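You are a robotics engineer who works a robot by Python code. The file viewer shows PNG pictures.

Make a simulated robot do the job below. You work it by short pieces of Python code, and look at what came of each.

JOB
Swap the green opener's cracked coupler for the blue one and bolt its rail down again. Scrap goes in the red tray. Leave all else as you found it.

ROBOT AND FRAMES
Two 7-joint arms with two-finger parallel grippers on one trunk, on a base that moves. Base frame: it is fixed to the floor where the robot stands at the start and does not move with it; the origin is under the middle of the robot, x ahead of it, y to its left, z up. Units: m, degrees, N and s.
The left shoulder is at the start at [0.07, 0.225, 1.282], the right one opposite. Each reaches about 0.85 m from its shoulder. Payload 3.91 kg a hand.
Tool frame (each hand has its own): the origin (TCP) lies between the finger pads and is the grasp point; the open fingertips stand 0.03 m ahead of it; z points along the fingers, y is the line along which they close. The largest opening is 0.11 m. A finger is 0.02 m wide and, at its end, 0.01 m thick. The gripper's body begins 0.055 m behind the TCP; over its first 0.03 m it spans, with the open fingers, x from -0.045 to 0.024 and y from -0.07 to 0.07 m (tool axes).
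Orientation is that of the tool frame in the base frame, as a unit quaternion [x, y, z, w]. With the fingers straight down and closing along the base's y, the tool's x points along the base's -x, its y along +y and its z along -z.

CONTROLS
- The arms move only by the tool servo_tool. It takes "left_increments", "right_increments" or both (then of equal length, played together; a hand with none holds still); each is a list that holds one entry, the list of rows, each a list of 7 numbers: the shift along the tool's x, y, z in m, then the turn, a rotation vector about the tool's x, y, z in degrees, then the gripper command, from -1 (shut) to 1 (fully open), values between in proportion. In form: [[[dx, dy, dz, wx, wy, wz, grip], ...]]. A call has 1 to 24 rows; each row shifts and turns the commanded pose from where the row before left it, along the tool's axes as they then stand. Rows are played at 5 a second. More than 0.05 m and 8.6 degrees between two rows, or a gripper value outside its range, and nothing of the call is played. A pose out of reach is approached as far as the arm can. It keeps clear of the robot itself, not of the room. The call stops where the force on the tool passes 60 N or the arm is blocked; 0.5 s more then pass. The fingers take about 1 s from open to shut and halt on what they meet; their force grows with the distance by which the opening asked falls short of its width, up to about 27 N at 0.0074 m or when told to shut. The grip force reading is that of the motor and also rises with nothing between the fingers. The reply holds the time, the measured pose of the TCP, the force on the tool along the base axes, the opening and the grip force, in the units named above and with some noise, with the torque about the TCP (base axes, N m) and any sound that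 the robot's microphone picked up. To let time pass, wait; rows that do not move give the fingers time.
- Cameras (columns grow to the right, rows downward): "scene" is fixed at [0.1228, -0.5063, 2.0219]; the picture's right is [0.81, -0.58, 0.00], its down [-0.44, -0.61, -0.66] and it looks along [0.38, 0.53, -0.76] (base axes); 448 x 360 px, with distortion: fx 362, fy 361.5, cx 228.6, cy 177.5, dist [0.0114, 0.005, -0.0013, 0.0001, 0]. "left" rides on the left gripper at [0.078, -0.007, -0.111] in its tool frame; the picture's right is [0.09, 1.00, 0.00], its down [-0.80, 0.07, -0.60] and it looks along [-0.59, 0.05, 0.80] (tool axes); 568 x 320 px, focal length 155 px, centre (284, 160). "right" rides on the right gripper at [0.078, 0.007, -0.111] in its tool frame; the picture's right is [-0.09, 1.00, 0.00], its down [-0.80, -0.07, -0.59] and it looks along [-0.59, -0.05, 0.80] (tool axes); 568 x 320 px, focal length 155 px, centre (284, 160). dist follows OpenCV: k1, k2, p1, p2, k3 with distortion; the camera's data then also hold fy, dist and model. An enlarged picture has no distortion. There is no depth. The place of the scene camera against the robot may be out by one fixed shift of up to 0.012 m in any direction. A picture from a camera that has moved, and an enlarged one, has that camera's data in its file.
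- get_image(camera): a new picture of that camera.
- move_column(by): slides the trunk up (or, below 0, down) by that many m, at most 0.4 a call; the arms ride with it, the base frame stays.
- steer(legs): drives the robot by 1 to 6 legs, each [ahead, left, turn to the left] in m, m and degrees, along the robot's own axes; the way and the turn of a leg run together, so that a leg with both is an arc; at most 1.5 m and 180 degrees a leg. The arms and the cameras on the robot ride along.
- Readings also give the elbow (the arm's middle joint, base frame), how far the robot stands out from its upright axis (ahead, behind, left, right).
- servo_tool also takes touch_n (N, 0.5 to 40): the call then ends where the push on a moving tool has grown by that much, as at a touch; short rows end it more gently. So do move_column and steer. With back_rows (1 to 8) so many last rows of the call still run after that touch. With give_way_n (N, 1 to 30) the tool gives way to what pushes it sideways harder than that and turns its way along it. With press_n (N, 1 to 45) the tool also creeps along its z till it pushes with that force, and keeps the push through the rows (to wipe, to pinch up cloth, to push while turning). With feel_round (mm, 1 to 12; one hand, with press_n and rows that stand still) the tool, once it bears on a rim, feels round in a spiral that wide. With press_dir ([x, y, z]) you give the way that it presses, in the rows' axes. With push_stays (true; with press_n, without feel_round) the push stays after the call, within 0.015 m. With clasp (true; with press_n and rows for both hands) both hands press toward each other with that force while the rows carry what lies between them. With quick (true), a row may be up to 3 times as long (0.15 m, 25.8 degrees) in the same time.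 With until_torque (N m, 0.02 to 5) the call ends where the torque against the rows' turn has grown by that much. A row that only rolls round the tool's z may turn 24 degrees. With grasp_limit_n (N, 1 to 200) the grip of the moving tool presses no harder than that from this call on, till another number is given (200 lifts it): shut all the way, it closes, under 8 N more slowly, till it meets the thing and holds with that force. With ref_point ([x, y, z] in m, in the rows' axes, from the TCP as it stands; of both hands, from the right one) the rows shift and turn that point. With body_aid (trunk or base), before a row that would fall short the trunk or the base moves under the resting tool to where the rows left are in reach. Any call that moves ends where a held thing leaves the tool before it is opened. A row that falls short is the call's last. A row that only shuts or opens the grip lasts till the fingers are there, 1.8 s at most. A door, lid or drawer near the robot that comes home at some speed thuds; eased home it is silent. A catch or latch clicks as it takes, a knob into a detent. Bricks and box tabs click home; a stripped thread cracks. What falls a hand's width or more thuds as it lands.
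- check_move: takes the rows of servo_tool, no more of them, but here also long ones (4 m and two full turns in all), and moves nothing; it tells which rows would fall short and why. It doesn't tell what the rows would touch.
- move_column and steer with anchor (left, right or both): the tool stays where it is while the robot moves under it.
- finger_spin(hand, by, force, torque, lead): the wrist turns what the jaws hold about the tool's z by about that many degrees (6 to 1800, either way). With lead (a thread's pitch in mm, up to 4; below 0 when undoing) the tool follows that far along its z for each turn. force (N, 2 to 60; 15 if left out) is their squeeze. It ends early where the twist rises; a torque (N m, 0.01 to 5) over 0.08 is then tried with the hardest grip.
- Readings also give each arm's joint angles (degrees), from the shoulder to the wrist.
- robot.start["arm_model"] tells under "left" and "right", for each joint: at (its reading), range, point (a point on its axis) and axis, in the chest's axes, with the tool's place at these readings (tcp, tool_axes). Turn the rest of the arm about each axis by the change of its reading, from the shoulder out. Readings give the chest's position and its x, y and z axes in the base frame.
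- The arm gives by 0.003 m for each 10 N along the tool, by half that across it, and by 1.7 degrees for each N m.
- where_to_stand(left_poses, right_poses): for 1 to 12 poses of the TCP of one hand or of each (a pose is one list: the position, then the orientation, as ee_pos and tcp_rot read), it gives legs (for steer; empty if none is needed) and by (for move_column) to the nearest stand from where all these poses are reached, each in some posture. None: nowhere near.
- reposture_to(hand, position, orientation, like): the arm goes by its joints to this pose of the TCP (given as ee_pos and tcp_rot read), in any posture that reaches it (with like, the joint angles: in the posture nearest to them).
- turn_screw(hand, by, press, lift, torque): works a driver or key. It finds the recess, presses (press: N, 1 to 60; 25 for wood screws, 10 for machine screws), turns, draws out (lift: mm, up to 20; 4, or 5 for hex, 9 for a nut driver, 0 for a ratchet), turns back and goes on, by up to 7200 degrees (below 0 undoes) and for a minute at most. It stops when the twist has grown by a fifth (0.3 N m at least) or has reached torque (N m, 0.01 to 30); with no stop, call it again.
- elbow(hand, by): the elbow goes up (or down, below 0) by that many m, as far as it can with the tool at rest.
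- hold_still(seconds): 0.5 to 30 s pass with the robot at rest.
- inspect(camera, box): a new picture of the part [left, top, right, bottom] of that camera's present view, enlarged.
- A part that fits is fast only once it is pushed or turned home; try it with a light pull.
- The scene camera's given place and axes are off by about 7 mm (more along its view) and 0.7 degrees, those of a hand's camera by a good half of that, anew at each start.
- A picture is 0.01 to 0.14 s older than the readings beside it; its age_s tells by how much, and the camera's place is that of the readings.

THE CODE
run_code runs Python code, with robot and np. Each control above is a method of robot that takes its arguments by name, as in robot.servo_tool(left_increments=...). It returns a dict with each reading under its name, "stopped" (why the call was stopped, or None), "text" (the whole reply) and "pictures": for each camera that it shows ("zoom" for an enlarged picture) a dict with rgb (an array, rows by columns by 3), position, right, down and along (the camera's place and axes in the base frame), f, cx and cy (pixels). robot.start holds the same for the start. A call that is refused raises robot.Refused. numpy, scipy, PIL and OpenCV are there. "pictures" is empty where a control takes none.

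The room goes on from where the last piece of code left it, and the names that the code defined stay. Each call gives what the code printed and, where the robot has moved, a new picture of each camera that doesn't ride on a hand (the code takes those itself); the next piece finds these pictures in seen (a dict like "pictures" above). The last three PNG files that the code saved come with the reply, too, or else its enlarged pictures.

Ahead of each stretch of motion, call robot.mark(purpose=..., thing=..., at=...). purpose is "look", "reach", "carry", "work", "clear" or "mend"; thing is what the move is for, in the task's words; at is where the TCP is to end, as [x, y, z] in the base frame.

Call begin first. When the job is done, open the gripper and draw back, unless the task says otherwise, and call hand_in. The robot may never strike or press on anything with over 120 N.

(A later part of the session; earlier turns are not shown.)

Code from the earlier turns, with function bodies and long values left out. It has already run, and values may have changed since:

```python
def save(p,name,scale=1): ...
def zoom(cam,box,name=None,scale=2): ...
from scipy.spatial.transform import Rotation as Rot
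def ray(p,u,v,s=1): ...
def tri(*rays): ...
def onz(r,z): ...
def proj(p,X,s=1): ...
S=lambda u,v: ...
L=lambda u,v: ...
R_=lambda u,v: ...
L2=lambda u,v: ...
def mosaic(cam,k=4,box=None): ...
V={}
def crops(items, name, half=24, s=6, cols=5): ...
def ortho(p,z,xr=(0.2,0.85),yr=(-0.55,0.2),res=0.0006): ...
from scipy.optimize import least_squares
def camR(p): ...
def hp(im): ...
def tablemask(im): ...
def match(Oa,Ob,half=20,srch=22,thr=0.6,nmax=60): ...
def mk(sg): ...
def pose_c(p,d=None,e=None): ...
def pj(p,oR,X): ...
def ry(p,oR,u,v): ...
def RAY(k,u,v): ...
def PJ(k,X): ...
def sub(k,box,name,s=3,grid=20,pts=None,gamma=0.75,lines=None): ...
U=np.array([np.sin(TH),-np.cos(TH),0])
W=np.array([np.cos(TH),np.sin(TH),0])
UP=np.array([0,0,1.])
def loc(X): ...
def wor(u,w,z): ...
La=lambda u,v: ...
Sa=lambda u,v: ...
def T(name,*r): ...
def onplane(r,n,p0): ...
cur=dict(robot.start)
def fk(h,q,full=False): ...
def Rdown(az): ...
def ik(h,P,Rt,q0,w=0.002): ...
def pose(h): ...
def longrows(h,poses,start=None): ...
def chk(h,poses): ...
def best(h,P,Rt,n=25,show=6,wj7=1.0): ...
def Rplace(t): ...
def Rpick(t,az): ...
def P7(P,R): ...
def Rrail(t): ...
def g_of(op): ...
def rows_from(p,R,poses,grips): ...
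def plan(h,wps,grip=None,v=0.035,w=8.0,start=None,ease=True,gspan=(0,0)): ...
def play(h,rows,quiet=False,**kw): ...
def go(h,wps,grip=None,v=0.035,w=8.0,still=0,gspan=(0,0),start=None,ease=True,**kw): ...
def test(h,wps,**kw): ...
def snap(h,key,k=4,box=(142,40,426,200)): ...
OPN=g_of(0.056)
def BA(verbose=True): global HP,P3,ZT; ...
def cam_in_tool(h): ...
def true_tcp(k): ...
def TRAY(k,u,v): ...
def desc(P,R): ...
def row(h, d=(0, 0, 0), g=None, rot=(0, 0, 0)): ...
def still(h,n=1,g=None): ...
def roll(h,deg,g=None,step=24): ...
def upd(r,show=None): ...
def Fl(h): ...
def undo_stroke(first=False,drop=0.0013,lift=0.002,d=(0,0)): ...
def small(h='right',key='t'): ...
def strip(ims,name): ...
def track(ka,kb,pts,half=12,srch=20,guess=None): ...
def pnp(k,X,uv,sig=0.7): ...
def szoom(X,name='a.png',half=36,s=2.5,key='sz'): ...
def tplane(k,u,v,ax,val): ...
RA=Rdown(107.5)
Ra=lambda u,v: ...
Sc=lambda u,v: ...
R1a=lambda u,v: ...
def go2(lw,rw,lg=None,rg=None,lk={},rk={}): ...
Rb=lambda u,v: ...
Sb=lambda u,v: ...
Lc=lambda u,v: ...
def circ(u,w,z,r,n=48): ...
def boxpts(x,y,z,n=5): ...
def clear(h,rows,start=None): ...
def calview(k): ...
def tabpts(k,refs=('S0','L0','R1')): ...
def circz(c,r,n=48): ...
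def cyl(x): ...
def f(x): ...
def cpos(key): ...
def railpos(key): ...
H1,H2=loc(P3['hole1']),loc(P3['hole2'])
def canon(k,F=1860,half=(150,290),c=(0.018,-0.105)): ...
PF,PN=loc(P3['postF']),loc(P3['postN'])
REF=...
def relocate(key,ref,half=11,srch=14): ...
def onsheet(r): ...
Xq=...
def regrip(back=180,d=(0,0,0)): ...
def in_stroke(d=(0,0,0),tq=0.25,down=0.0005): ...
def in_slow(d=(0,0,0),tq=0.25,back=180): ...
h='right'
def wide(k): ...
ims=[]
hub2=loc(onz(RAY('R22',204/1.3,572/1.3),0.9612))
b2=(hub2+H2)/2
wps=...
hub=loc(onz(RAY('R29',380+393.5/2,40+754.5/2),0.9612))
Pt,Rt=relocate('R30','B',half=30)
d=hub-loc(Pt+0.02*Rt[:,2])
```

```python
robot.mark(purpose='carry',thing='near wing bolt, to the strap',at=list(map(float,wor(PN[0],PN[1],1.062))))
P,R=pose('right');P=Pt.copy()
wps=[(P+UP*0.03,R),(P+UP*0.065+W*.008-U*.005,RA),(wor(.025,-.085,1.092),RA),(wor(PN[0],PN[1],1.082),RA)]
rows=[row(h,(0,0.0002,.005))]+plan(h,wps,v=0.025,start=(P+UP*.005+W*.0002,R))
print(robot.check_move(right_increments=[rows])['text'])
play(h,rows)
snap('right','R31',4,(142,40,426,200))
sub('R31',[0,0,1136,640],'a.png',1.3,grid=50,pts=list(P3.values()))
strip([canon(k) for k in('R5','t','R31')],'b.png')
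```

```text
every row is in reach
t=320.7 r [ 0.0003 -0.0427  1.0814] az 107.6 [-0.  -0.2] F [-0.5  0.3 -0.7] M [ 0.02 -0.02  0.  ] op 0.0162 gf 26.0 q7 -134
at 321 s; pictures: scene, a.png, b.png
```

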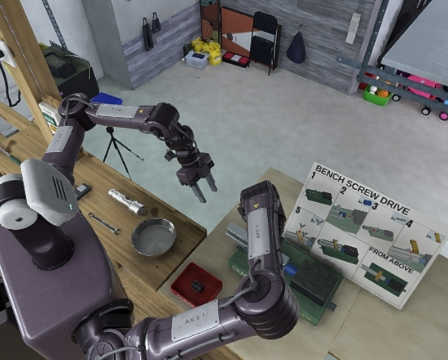

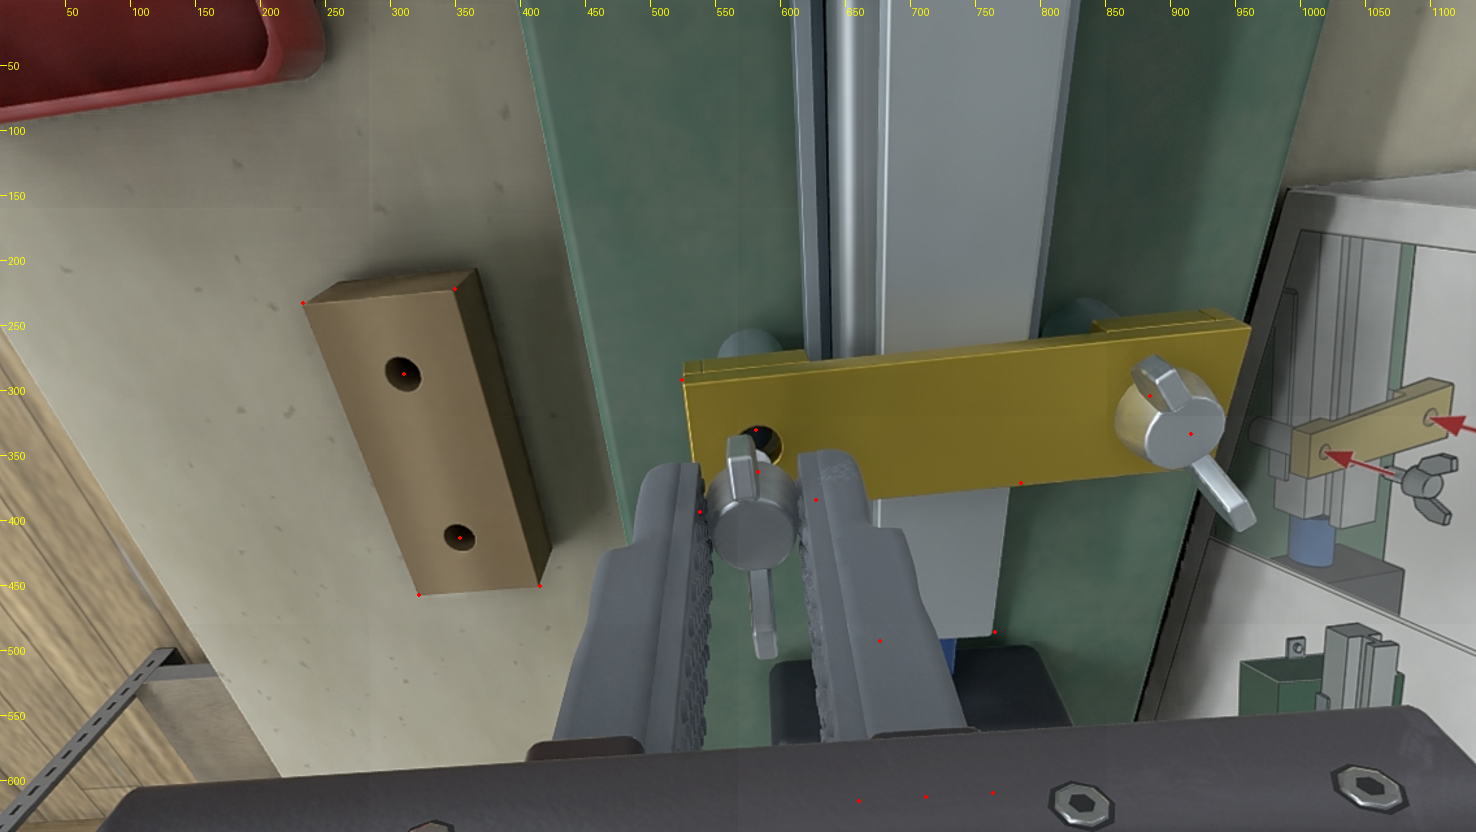

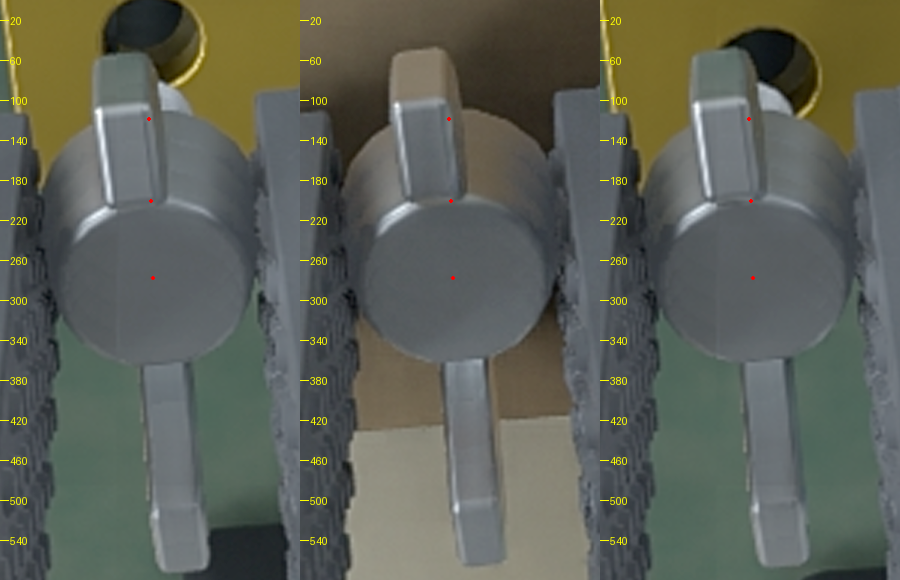

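```python
uvn=np.array([(403,374.5),(459.5,537.5),(304,304.5),(455,290),(419,595.5),(539.5,586)])/1.3
Xn=[P3[n] for n in('hole1','hole2','blkA','blkD','blkB','blkC')]
Xn+= [Xq[6]];uvn=np.vstack([uvn,np.array([(1300.5,229.5)])/1.3])
pnp('R31',Xn,uvn)
sc2=[onz(RAY('R31',q[0]/1.3,q[1]/1.3),1.0246) for q in [(683,384.5),(1250.5,326.5),(759,446)]]
print('strap',np.array([loc(x) for x in sc2]))
REF['N']=('R31',Xn+sc2[:2],np.vstack([uvn,np.array([(683,384.5),(1250.5,326.5)])/1.3]))
print('far bolt top',loc(onplane(RAY('R31',1186/1.3,432.5/1.3),W,P3['boltF'])),loc(P3['boltF']))
Pt,Rt=true_tcp('R31');TIP=np.array([-.0006,0,.048]);tip=loc(Pt+Rt@TIP);print('tip',tip,'post',PN)
sub('R31',[820,230,1020,430],'a.png',4,pts=[P3['boltF']],lines=[circz(P3['boltF'],.0075),circz(P3['boltF']-UP*.012,.009)])
```

```text
R31 res 0.9 true loc [ 0.0001 -0.0427  1.0818] az 107.56 z(uw) [-0.02 -0.06] | read loc [ 0.0003 -0.0427  1.0814] az 107.57 z(uw) [-0.02 -0.16]
strap [[-0.0141 -0.0556  1.0246]
 [-0.0156  0.0554  1.0246]
 [ 0.0006 -0.0413  1.0246]]
far bolt top [-0.0001  0.0417  1.0365] [-0.      0.0417  1.0365]
tip [ 0.0007 -0.0428  1.0338] post [-0.     -0.0422  1.0171]
at 321 s; pictures: a.png
```

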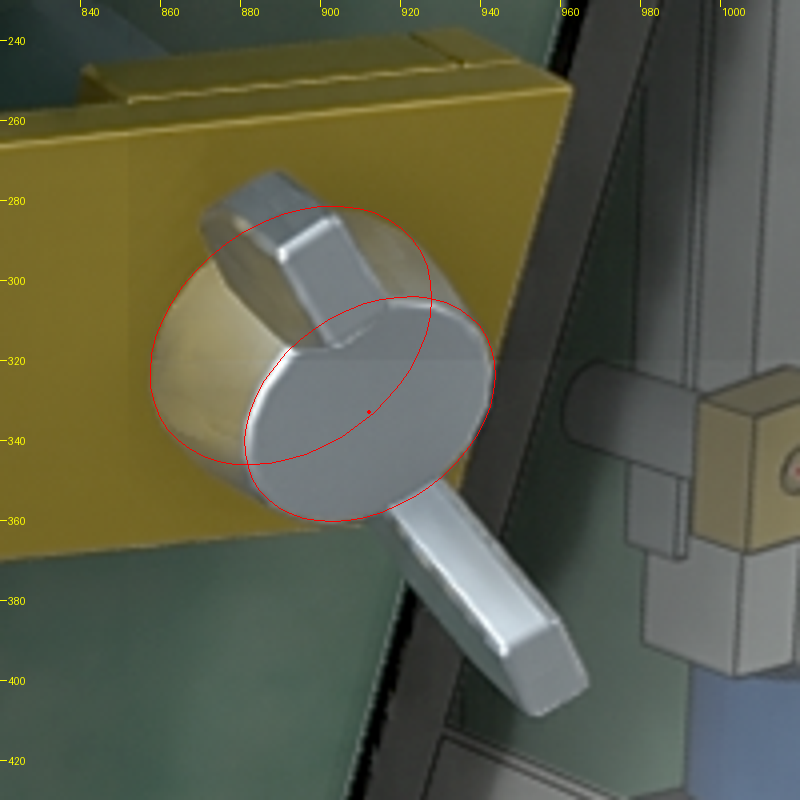

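```python
aim=np.array([0.0003,-0.0418,0]);d=aim-tip
r=play(h,[row(h,(d[0],d[1],-.003)),row(h,(0,0,-.0035))],touch_n=3)
Pt,Rt=relocate('R32','N',half=18);tip=loc(Pt+Rt@TIP);d=aim-tip;print(tip,d)
if np.abs(d[:2]).max()<0.0015:
    r=play(h,[row(h,(d[0],d[1],-.002))]+[row(h,(0,0,-.003))]*3+[row(h,(0,0,-.0015))]*3+still(h,2),touch_n=4)
    Pt,Rt=relocate('R33','N',half=18);print('tip',loc(Pt+Rt@TIP))
    strip([canon(k) for k in('R31','R32','R33')],'b.png')
```

```text
t=321.8 r [-0.0006 -0.0424  1.0777] az 107.6 [-0.  -0.2] F [-1.  -0.1 -0.4] M [0.03 0.01 0.04] op 0.0162 gf 26.2 q7 -134
  STOP: stopped in row 2 (right hand): the force on the tool changed by as much as was asked; the commanded pose now lies on the row's line, as far along as the tool got {'stopped in row 2 (right hand)': "the force on the tool changed by as much as was asked; the commanded pose now lies on the row's line, as far along as the tool got"}
tracked 9 of 9
R32 res 1.1 true loc [-0.0005 -0.042   1.0786] az 107.55 z(uw) [-0.05 -0.08] | read loc [-0.0006 -0.0424  1.0777] az 107.57 z(uw) [-0.02 -0.16]
[ 0.0001 -0.042   1.0306] [ 0.0002  0.0002 -1.0306]
t=323.6 r [ 0.0005 -0.0419  1.0659] az 107.6 [ 0.  -0.4] F [-1.3 -1.7 -1.5] M [-0.06  0.07  0.01] op 0.0162 gf 26.4 q7 -134
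  STOP: stopped in row 6 (right hand): the force on the tool changed by as much as was asked; the commanded pose now lies on the row's line, as far along as the tool got {'stopped in row 6 (right hand)': "the force on the tool changed by as much as was asked; the commanded pose now lies on the row's line, as far along as the tool got"}
tracked 6 of 9
R33 res 1.4 true loc [-0.0007 -0.0414  1.0667] az 107.58 z(uw) [-0.03 -0.34] | read loc [ 0.0005 -0.0419  1.0659] az 107.57 z(uw) [ 0.02 -0.41]
tip [-0.0002 -0.0416  1.0187]
at 324 s; pictures: scene, b.png
```

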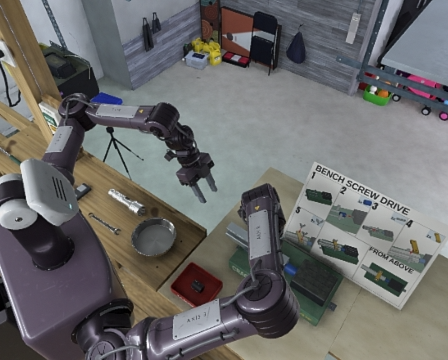

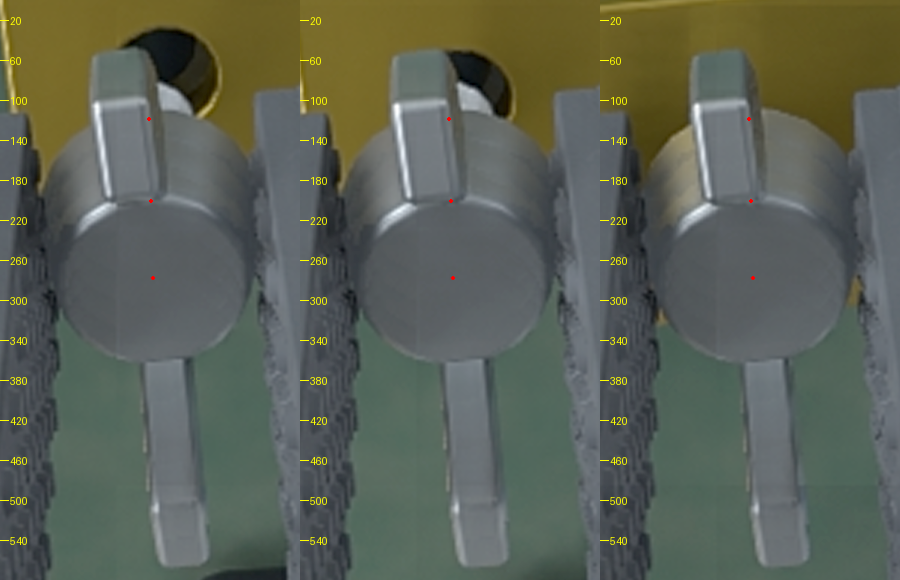

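```python
r=play(h,[row(h,(0,-.0006,-.001))]+[row(h,(0,0,-.0014))]*4+still(h,2),touch_n=6)
Pt,Rt=relocate('R34','N',half=18);print('tip',loc(Pt+Rt@TIP))
strip([canon(k) for k in('R33','R34')],'b.png')
```

```text
t=325.4 r [ 0.0003 -0.0428  1.062 ] az 107.6 [ 0.1 -0.3] F [-1.6 -1.7  0.8] M [-0.04  0.07 -0.02] op 0.0161 gf 25.9 q7 -134
  STOP: stopped in row 6 (right hand): the force on the tool changed by as much as was asked; the commanded pose now lies on the row's line, as far along as the tool got {'stopped in row 6 (right hand)': "the force on the tool changed by as much as was asked; the commanded pose now lies on the row's line, as far along as the tool got"}
tracked 6 of 9
R34 res 0.9 true loc [-0.0008 -0.0421  1.0629] az 107.60 z(uw) [-0.02 -0.24] | read loc [ 0.0003 -0.0428  1.062 ] az 107.57 z(uw) [ 0.11 -0.34]
tip [-0.0002 -0.0423  1.0149]
at 325 s; pictures: scene, b.png
```

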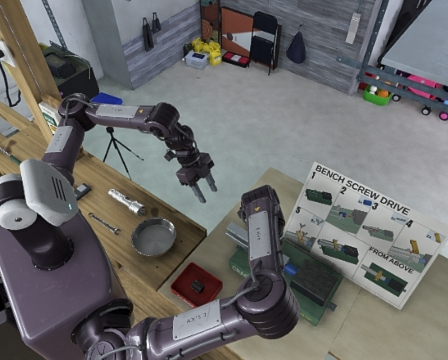

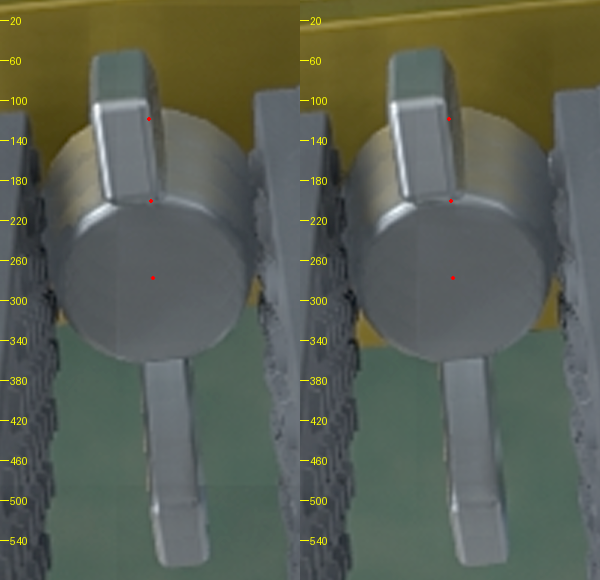

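```python
robot.mark(purpose='work',thing='near wing bolt of the rail',at=list(map(float,wor(0,-.042,1.058))))
r=play(h,[row(h,(-.0001,-.0003,-.0018))[:5]+[6,-1]]+[[0,0,0,0,0,a,-1] for a in (12,16,20,22,22,22,22,22,16)]+still(h,2),until_torque=0.25)
snap('right','R35',4,(142,40,426,200))
sub('R35',[0,0,1136,640],'a.png',1.3,grid=50,pts=list(P3.values()))
strip([canon(k) for k in('R34','R35')],'b.png')
```

```text
t=327.8 r [ 0.001  -0.0415  1.0609] az -72.5 [ 0.  -0.3] Fm [ 0.9 -0.9  4.3] M [-0.03  0.03  0.05] op 0.0162 gf 26.0 q7 46
at 328 s; pictures: scene, a.png, b.png
```

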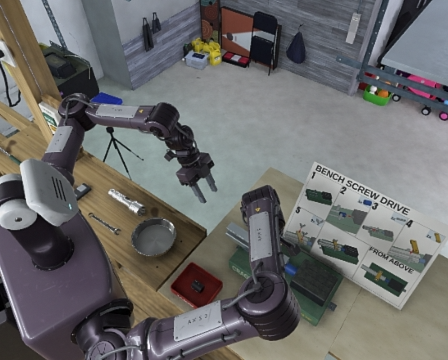

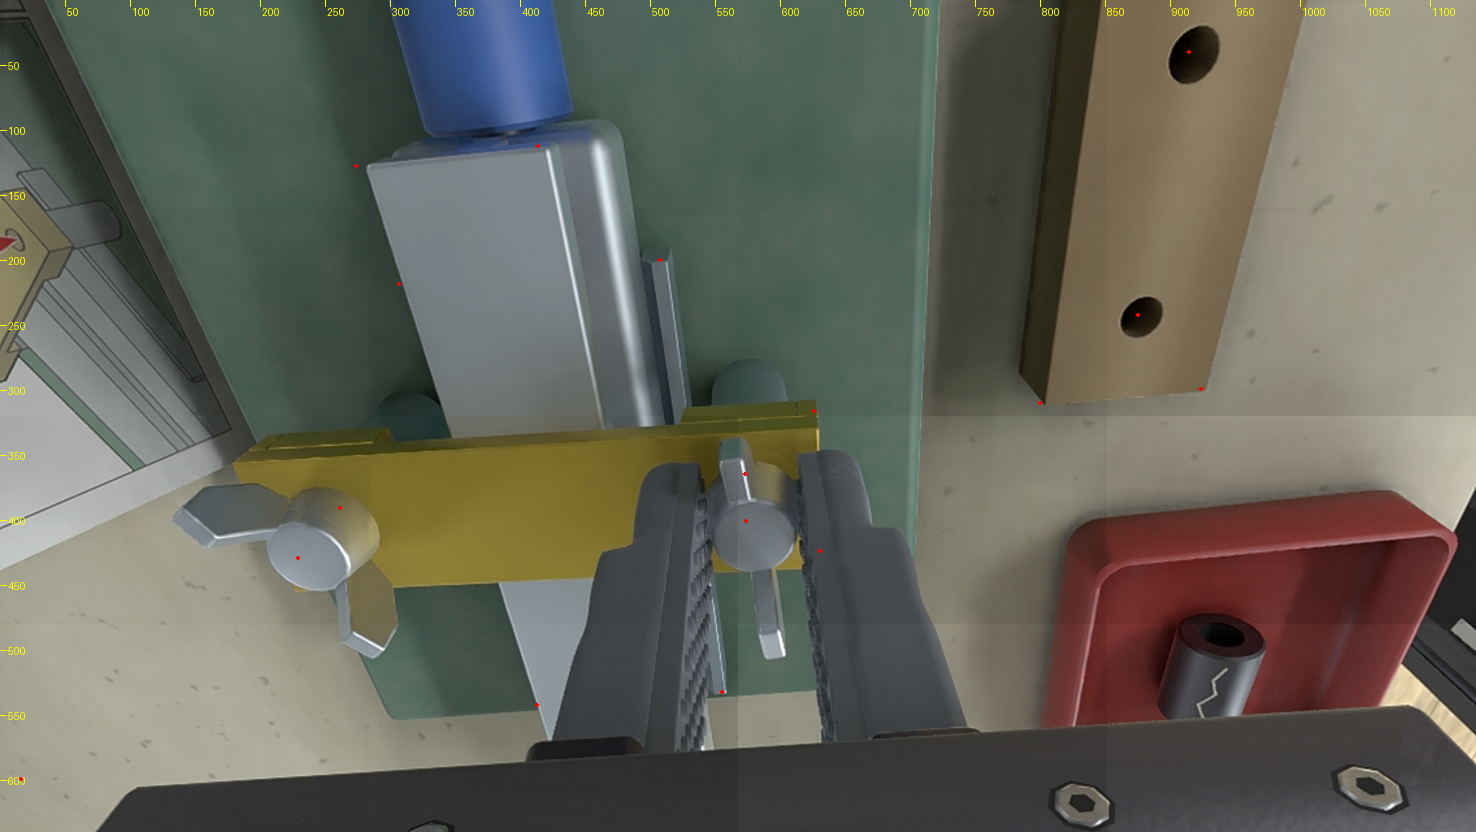

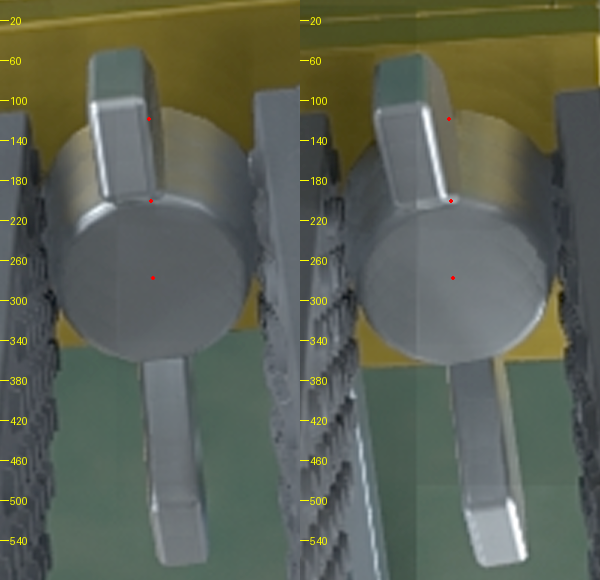

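```python
uvb=np.array([(1141.5,316.5),(1193.5,55),(1206,391),(1045,404.5),(668,261.5),(727,693),(308.5,559)])/1.3
REF['Nb']=('R35',[P3[n] for n in('hole1','hole2','blkA','blkD','guideN+','guideN-','boltF')],uvb)
pnp('R35',*REF['Nb'][1:])
r=play(h,[[0,0,0,0,0,a,-1] for a in (12,22,22,22,12)]+still(h,2),until_torque=0.25)
snap('right','R36',4,(142,40,426,200))
sub('R36',[0,0,1136,640],'a.png',1.3,grid=50,pts=list(P3.values()))
strip([canon(k) for k in('R35','R36')],'b.png')
```

```text
R35 res 0.8 true loc [ 0.0013 -0.042   1.0626] az -72.46 z(uw) [ 0.05 -0.26] | read loc [ 0.001  -0.0415  1.0609] az -72.50 z(uw) [ 0.04 -0.25]
t=329.3 r [ 0.0006 -0.0418  1.0607] az -162.6 [-0.2 -0.4] Fm [-0.3 -1.8  5.3] M [-0.02  0.04  0.04] op 0.0162 gf 26.3 q7 135
at 329 s; pictures: scene, a.png, b.png
```

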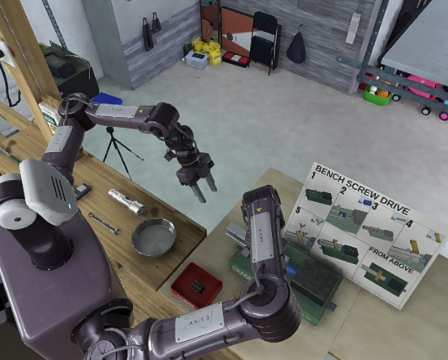

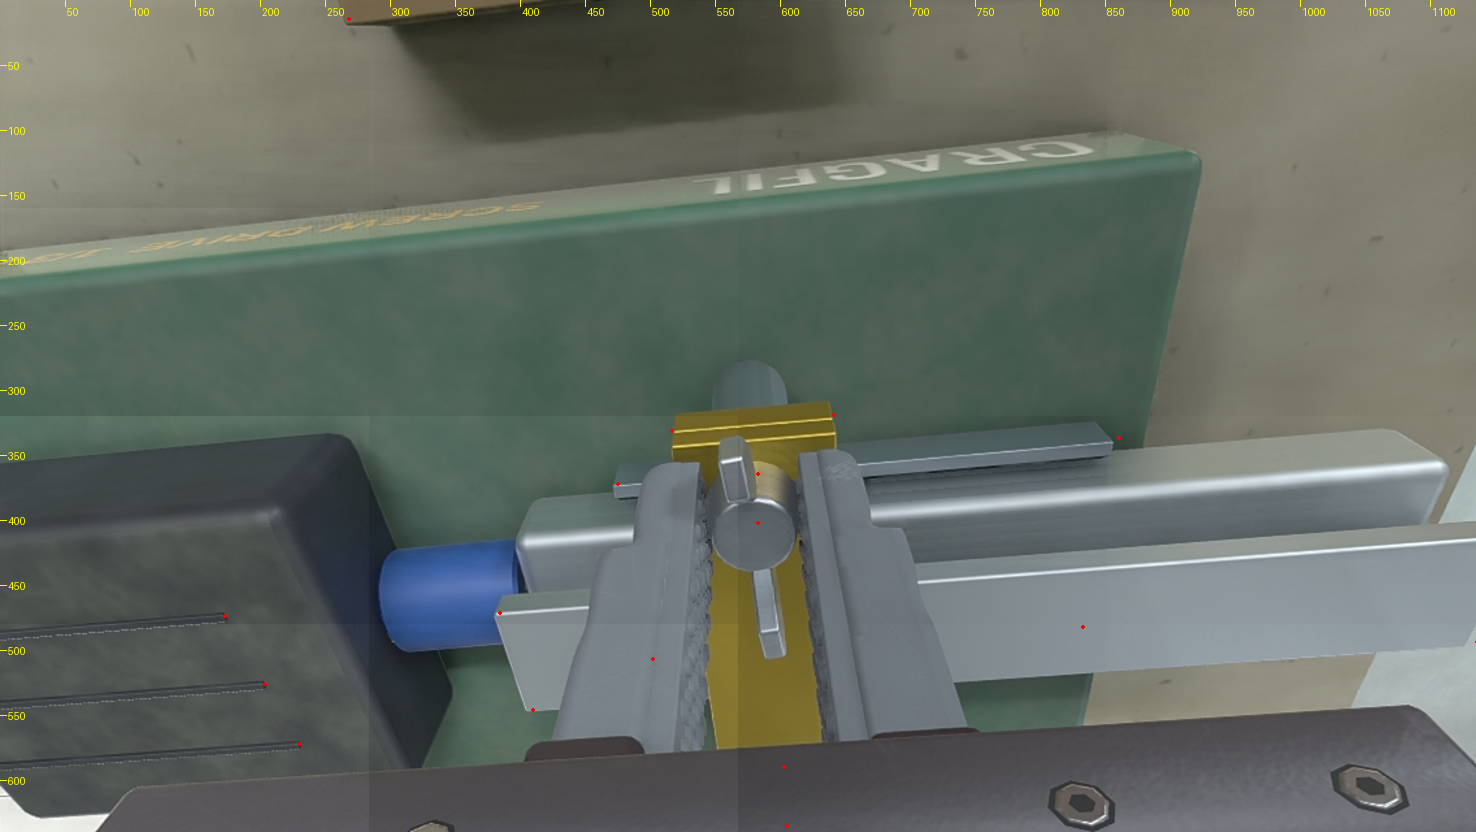

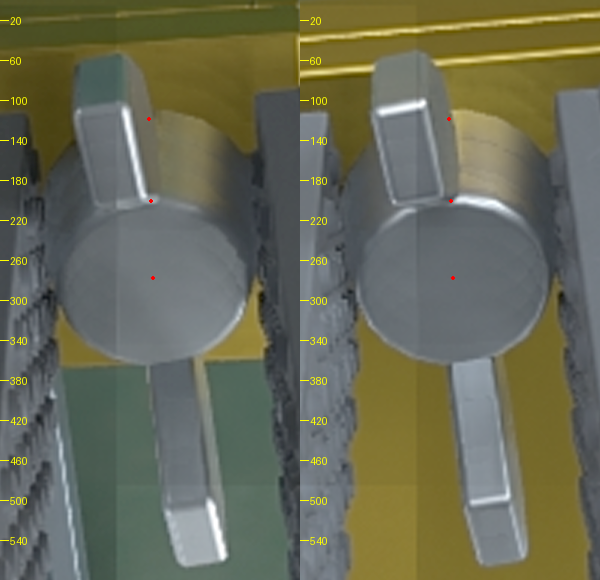

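```python
uvc=np.array([(614,486.5),(1112,443.5),(226,616.5),(264.5,684.5),(299.5,744),(345.5,23.5)])/1.3
REF['Nc']=('R36',[P3[n] for n in('guideN+','guideN-','ribN','ribM','ribF','blkC')],uvc)
pnp('R36',*REF['Nc'][1:])
r=play(h,[row(h,(0,-.0002,.0015)),row(h,(0,0,.0013))]+still(h,3))
relocate('R37','Nc')
strip([canon(k) for k in('R36','R37')],'b.png')
```

```text
R36 res 1.8 true loc [-0.0001 -0.044   1.0622] az -162.53 z(uw) [-0.03 -0.03] | read loc [ 0.0006 -0.0418  1.0607] az -162.64 z(uw) [-0.18 -0.44]
t=330.4 r [ 0.0006 -0.0417  1.0607] az -162.4 [-0.2 -0.5] Fm [-1.8 -1.6 -3.2] M [-0.05 -0.   -0.01] op 0.0162 gf 26.0 q7 135
tracked 3 of 6
R37 res 0.8 true loc [-0.0001 -0.0438  1.0626] az -162.34 z(uw) [ 0.   -0.54] | read loc [ 0.0006 -0.0417  1.0607] az -162.39 z(uw) [-0.2  -0.55]
at 330 s; pictures: scene, b.png
```

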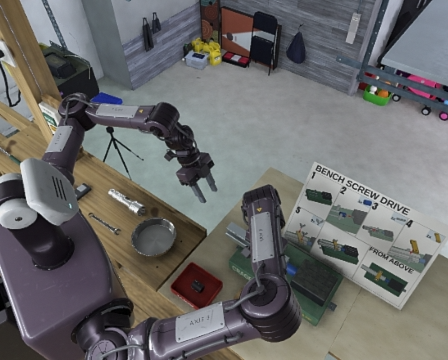

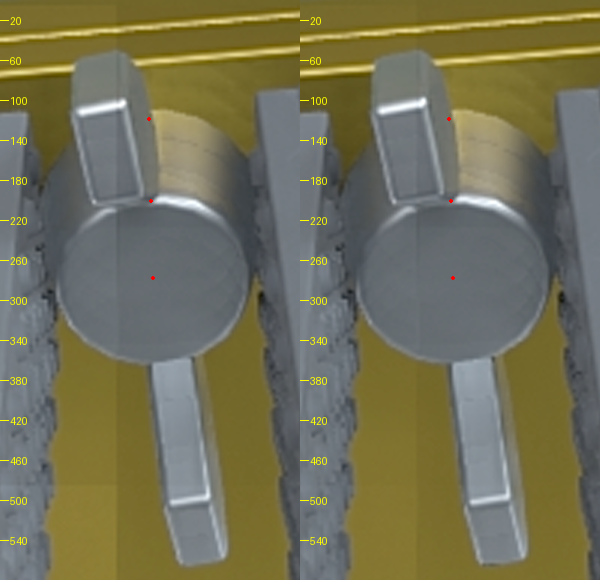

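```python
def in_stroke(d=(0,0,0),tq=0.25,down=0.0005,back=180):
    h='right';r=regrip(back,d)
    if r.get('stopped'): return r
    F0=Fl(h);op=cur['right_opening'];gf=cur['right_grip_force']
    r=play(h,[[0,0,0,0,0,0,-1]]*2+[[0,0,down,0,0,8,-1]]+[[0,0,0,0,0,a,-1] for a in (18,22,24,24,24,24,22,14)],quiet=True,grasp_limit_n=200,until_torque=tq)
    R=pose(h)[1]
    print(f"t={cur['time']} op {op} gf {gf} F0",F0.round(1),'F1',Fl(h).round(1),'Mz',cur['right_moment'][2],'loc',loc(pose(h)[0]),'op',cur['right_opening'],cur['right_grip_force'],'az %.1f'%np.degrees(np.arctan2(R[1,0],R[0,0])))
    return r
ims=[]
for i in range(2):
    r=in_stroke(d=(-.0002,0,-.001) if i==0 else (0,0,0),back=187 if i==0 else 180);small();ims.append(canon('t'))
    if r.get('stopped') or np.abs(Fl('right')).max()>7 or abs(cur['right_opening']-0.016)>0.001: break
relocate('R38','Nc',half=9)
strip(ims,'b.png')
```

```text
t=337.4 op 0.0165 gf 6.9 F0 [0.5 0.1 0.1] F1 [ 0.4 -0.3  0.5] Mz 0.07 loc [-0.0009 -0.0428  1.0619] op 0.0161 26.5 az -155.2
t=346.2 op 0.0168 gf 4.4 F0 [-0.  -0.1  0.1] F1 [-0.5 -1.4  2.9] Mz 0.12 loc [ 0.0012 -0.0428  1.0614] op 0.0162 25.2 az -155.2
tracked 3 of 6
R38 res 0.9 true loc [-0.0001 -0.0441  1.0625] az -155.13 z(uw) [-0.   -0.28] | read loc [ 0.0012 -0.0428  1.0614] az -155.18 z(uw) [-0.14 -0.33]
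at 346 s; pictures: scene, b.png
```

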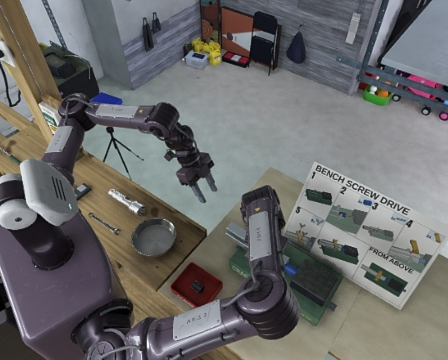

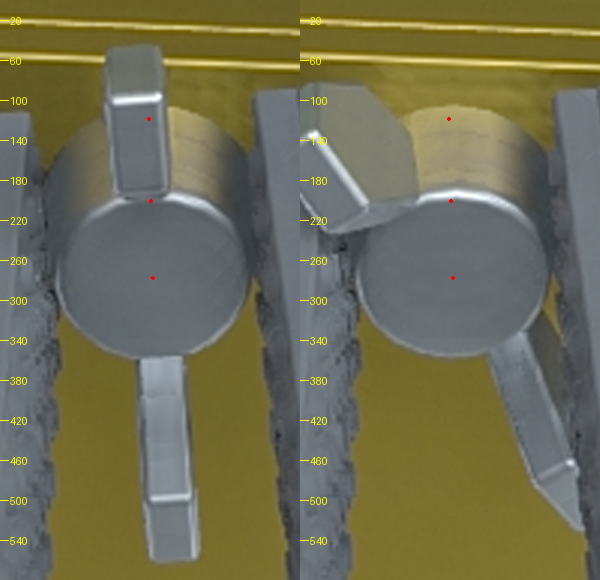

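```python
def hzoom(cam,X,key,hw=47):
    p=robot.get_image(camera=cam)['pictures'][cam];p['cam']=cam
    u,v=PJ(p,X);print(u,v)
    z=robot.inspect(camera=cam,box=[int(u-hw),int(v-hw*.563),int(u+hw),int(v+hw*.563)])['pictures']['zoom'];z['cam']=cam;z['tcp']=pose(cam);V[key]=z
hzoom('left',wor(0,-.02,1.025),'L20');sub('L20',[0,0,568,320],'a.png',2.5,grid=50,pts=list(P3.values()))
sub('R38',[430,240,730,560],'b.png',3.5,grid=50,pts=list(P3.values()))
print(cur['text'])
```

```text
272.8927265039929 159.6799901559592
time: 346.2
left_ee_pos: [0.4852, 0.1208, 1.14]
left_tcp_rot: [0.576, 0.783, -0.139, 0.189]
left_ft_force: [0.0, 0.3, 0.4]
left_moment: [-0.01, 0.0, -0.01]
left_opening: 0.046
left_grip_force: 0.1
left_joint angles: [102.5, 53.0, -86.8, 110.4, -72.4, 17.4, 81.0]
left_elbow: [0.2615, 0.4515, 1.3259]
right_ee_pos: [0.5207, -0.1333, 1.0614]
right_tcp_rot: [-0.215, 0.977, 0.001, -0.003]
right_ft_force: [-1.5, 0.1, 2.9]
right_moment: [0.12, 0.0, 0.12]
right_opening: 0.0162
right_grip_force: 25.2
right_joint angles: [117.1, 25.5, -120.2, 92.1, -71.3, 23.8, 129.1]
right_elbow: [0.3213, -0.3387, 1.3986]
right joints allow a turn about the tool's z of: [40.0, -310.0]
trunk travel left (down, up): [-0.775, 0.165]
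robot x, y, heading: [-0.0049, 0.0005, -0.2]
stands out: [0.572, 0.265, 0.521, 0.416]
chest position: [0.0041, 0.002, 1.2802]
chest axes: [[1.0, 0.0, -0.0039], [0.0, 1.0, -0.0007], [0.0039, 0.0007, 1.0]]
stops so far: 1, the hardest at 87 N
at 346 s; pictures: a.png, b.png
```

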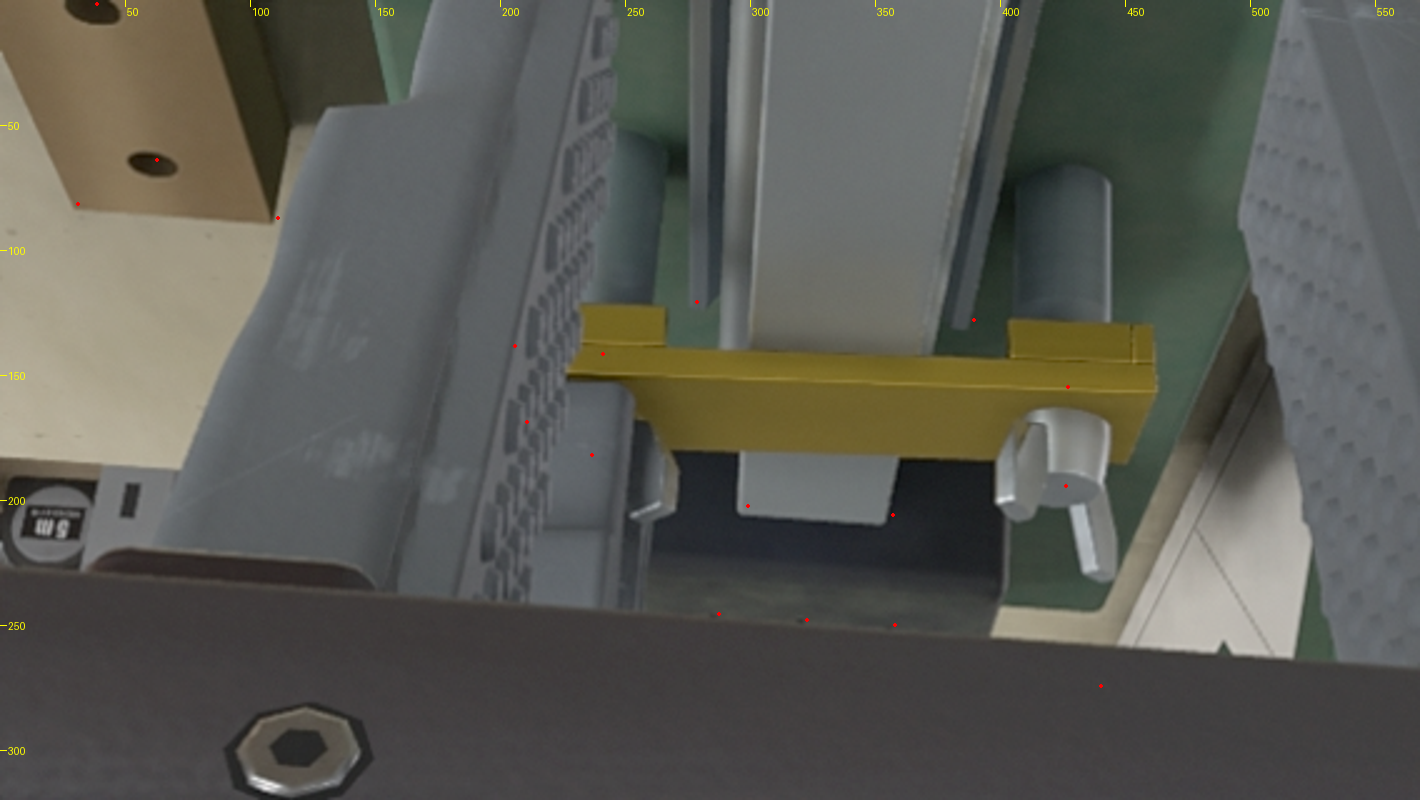

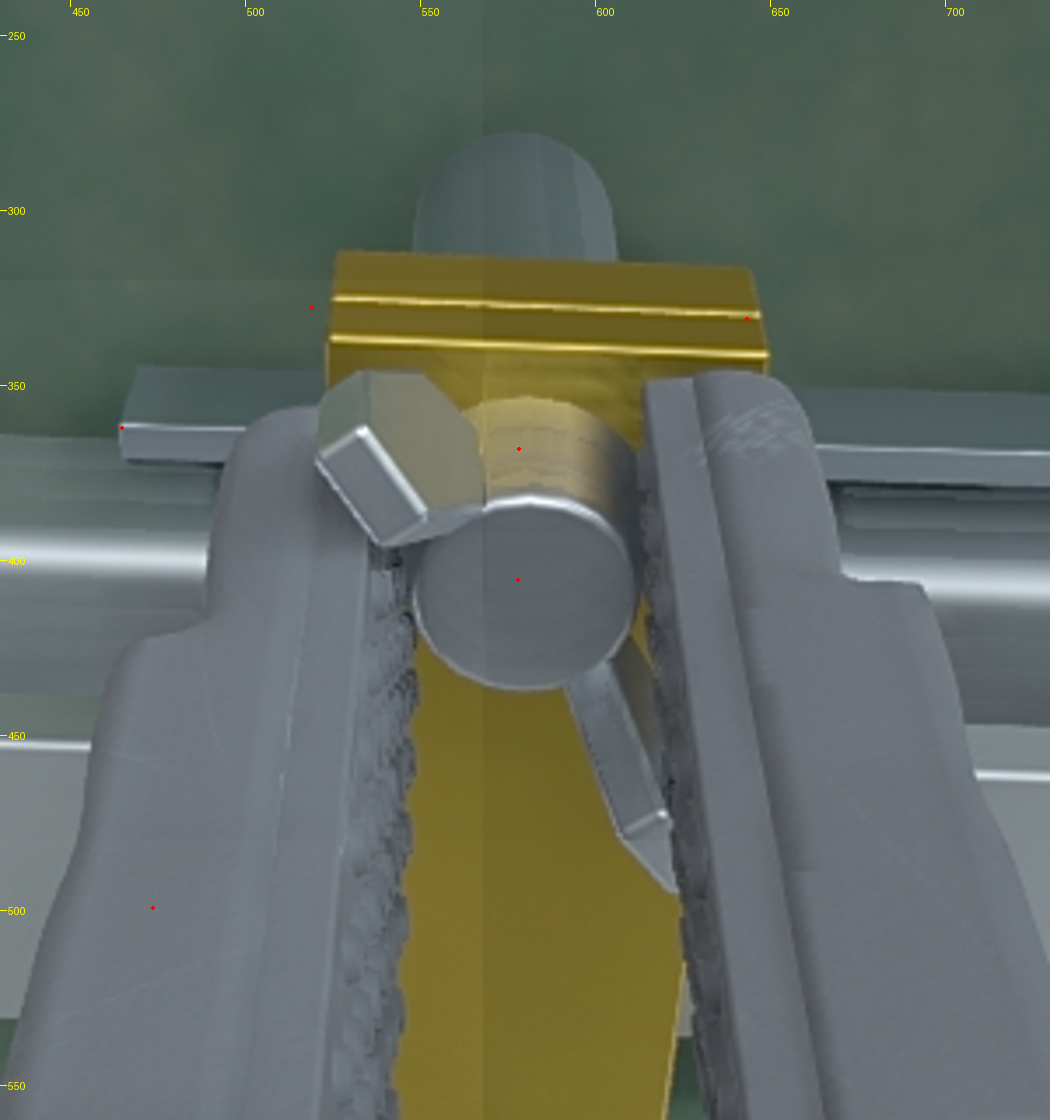

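```python
pnp('L20',[P3[n] for n in('hole2','blkB','blkC','guideN+','gF+o','ribM')],np.array([(152,164),(73,208),(273,222),(690,306),(967,329),(801,621)])/2.5)
CN={'n-':(-.0149,-.0559,0),'n+':(.0149,-.0559,0),'f-':(-.0149,.0559,0),'f+':(.0149,.0559,0)}
def strapfit(obs,prior=True):
    def P_(x,c): 
        q=Rot.from_rotvec(x[3:]).apply(CN[c])+x[:3];return wor(*q)
    def f(x): return np.concatenate([PJ(k,P_(x,c))-np.array(uv) for k,c,uv in obs]+[(x-[0,0,1.0246,0,0,0])/[.003,.003,.005,.1,.02,.03]])
    s=least_squares(f,[0,0,1.0246,0,0,0],x_scale=.001);x=s.x
    print('centre',x[:3],'rot deg',np.degrees(x[3:]).round(2),'top z at w=-.042,.0147,.042:',np.round([x[2]+x[3]*w for w in(-.042,.0147,.042)],4),'res',np.abs(s.fun[:-6]).max().round(1));return x
o31=[('R31','n-',(683/1.3,384.5/1.3)),('R31','f-',(1250.5/1.3,326.5/1.3))]
o35=[('R35','n+',(819/1.3,428/1.3)),('R35','f+',(234/1.3,464/1.3))]
o36=[('R36','n+',(672/1.3,447/1.3)),('R36','n-',(836/1.3,433/1.3))]
o38=[('R38','n+',(523.5,336.3)),('R38','n-',(649.7,341.2)),('L20','f-',(1157/2.5,392/2.5)),('L20','f+',(1127/2.5,464/2.5))]
strapfit(o31+o35);strapfit(o35+o36);strapfit(o38);strapfit(o35+o36+o38)
print('far bolt',loc(tri(RAY('L20',1059/2.5,490/2.5),RAY('R35',308.5/1.3,559/1.3),RAY('R31',1186/1.3,432.5/1.3))[0]))
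for k in('R31','R32','R33','R34'):
    g=PJ(k,np.array(sc2[:2]));t=track('R31',k,np.array([(683,384.5),(1250.5,326.5)])/1.3,half=9,srch=14,guess=g)
    print(k,[loc(onplane(RAY(k,*q[:2]),U,wor(-.0148,0,0))) for q in t],t[:,2])
```

```text
L20 res 2.0 true loc [-0.2523 -0.0003  1.1396] az 107.35 z(uw) [27.24 -0.03] | read loc [-0.2518 -0.0002  1.14  ] az 107.32 z(uw) [27.14 -0.08]
centre [-0.0006  0.0007  1.0262] rot deg [-3.37 -0.13 -0.24] top z at w=-.042,.0147,.042: [1.0286 1.0253 1.0237] res 1.3
centre [-0.001   0.0008  1.0253] rot deg [-2.92 -0.45 -0.2 ] top z at w=-.042,.0147,.042: [1.0275 1.0246 1.0232] res 0.9
centre [-0.001   0.0007  1.0256] rot deg [-2.46 -0.18 -0.31] top z at w=-.042,.0147,.042: [1.0274 1.025  1.0238] res 0.1
centre [-0.0009  0.0007  1.0256] rot deg [-2.68 -0.21 -0.3 ] top z at w=-.042,.0147,.042: [1.0275 1.0249 1.0236] res 1.1
far bolt [-0.0001  0.0418  1.0363]
R31 [array([-0.0148, -0.0554,  1.0267]), array([-0.0148,  0.0567,  1.0223])] [1. 1.]
R32 [array([-0.0148, -0.0553,  1.0268]), array([-0.0148,  0.0567,  1.0223])] [0.9427 0.9618]
R33 [array([-0.0148, -0.0554,  1.0264]), array([-0.0148,  0.0568,  1.0217])] [0.8962 0.8625]
R34 [array([-0.0148, -0.0553,  1.0268]), array([-0.0148,  0.0568,  1.0218])] [0.8923 0.8426]
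at 346 s; pictures: none, as the robot has not moved
```

```python
robot.mark(purpose='mend',thing='far wing bolt, to level the strap',at=list(map(float,wor(PF[0],PF[1],1.0575))))
play(h,still(h,1,OPN),quiet=True)
P,R=pose(h);P0=wor(0,-.0425,1.0612)
wps=[(wor(0,-.04,1.095),Rdown(200)),(wor(0,.036,1.095),Rdown(178)),(wor(PF[0],PF[1],1.060),Rdown(172))]
test(h,wps,v=0.025,start=(P0,R))
go(h,wps,v=0.025,start=(P0,R))
snap('right','R39',4,(142,40,426,200))
sub('R39',[0,0,1136,640],'a.png',1.3,grid=50,pts=list(P3.values()))
wide('R39').save('b.png')
```

```text
9 every row is in reach
t=349.2 r [-0.0004  0.0418  1.0605] az 172.1 [-0.2  0.2] F [-0.2 -0.  -1.1] M [-0.02  0.01 -0.01] op 0.056 gf 0.1 q7 150
at 349 s; pictures: scene, a.png, b.png
```

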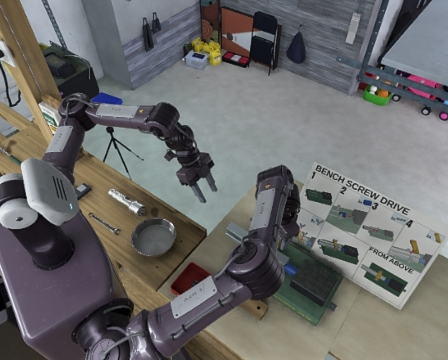

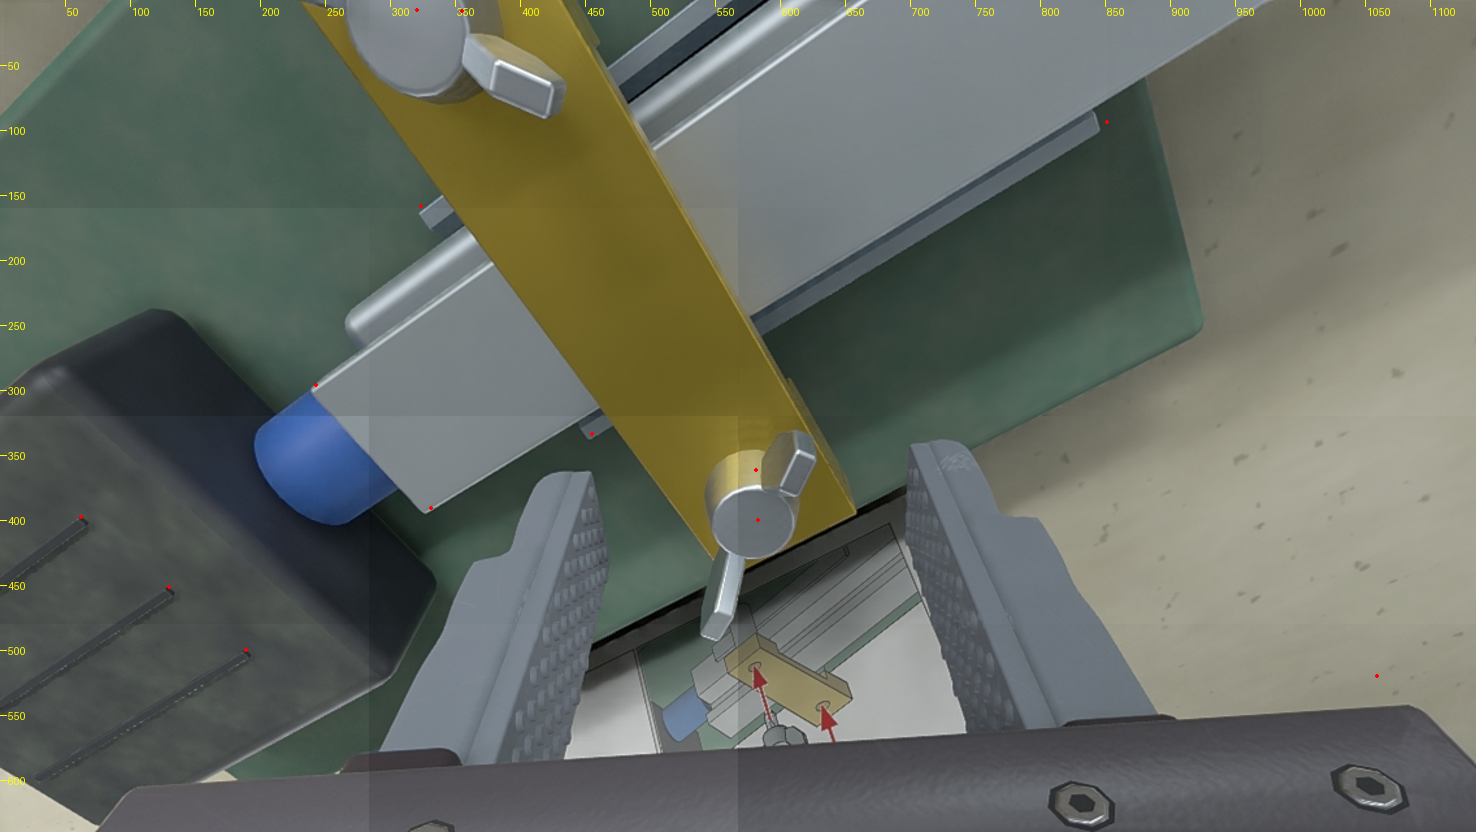

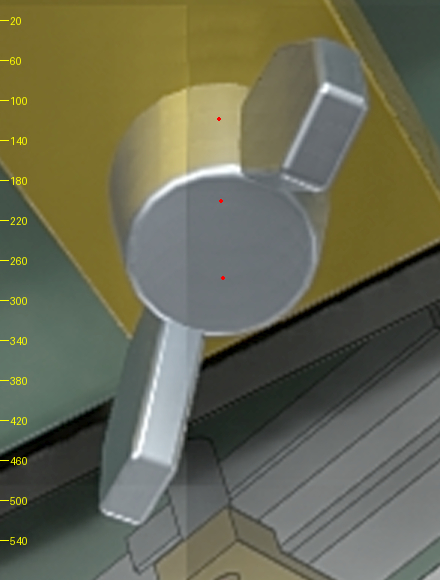

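```python
r=play(h,[row(h,(0,0,-.0027),g=g_of(0.027))],quiet=True)
r=play(h,still(h,1,-1),grasp_limit_n=7)
if not r.get('stopped') and np.abs(Fl(h)).max()<6:
    r=play(h,still(h,2,-1)+[[0,0,0,0,0,-a,-1] for a in (4,5,6,10,16,22,24,22,13)],grasp_limit_n=200)
snap('right','R40',4,(142,40,426,200))
sub('R40',[0,0,1136,640],'a.png',1.3,grid=50,pts=list(P3.values()))
wide('R40').save('b.png')
```

```text
t=351.4 r [-0.0004  0.0419  1.0574] az 172.0 [-0.1 -0.3] Fm [0.2 0.1 0.3] M [0.03 0.   0.02] op 0.0168 gf 4.9 q7 150
t=354.0 r [-0.0006  0.041   1.0576] az -66.3 [-0.2 -0.1] F [-2.2  0.1  0.8] M [-0.02  0.05 -0.02] op 0.0161 gf 22.7 q7 33
at 354 s; pictures: scene, a.png, b.png
```

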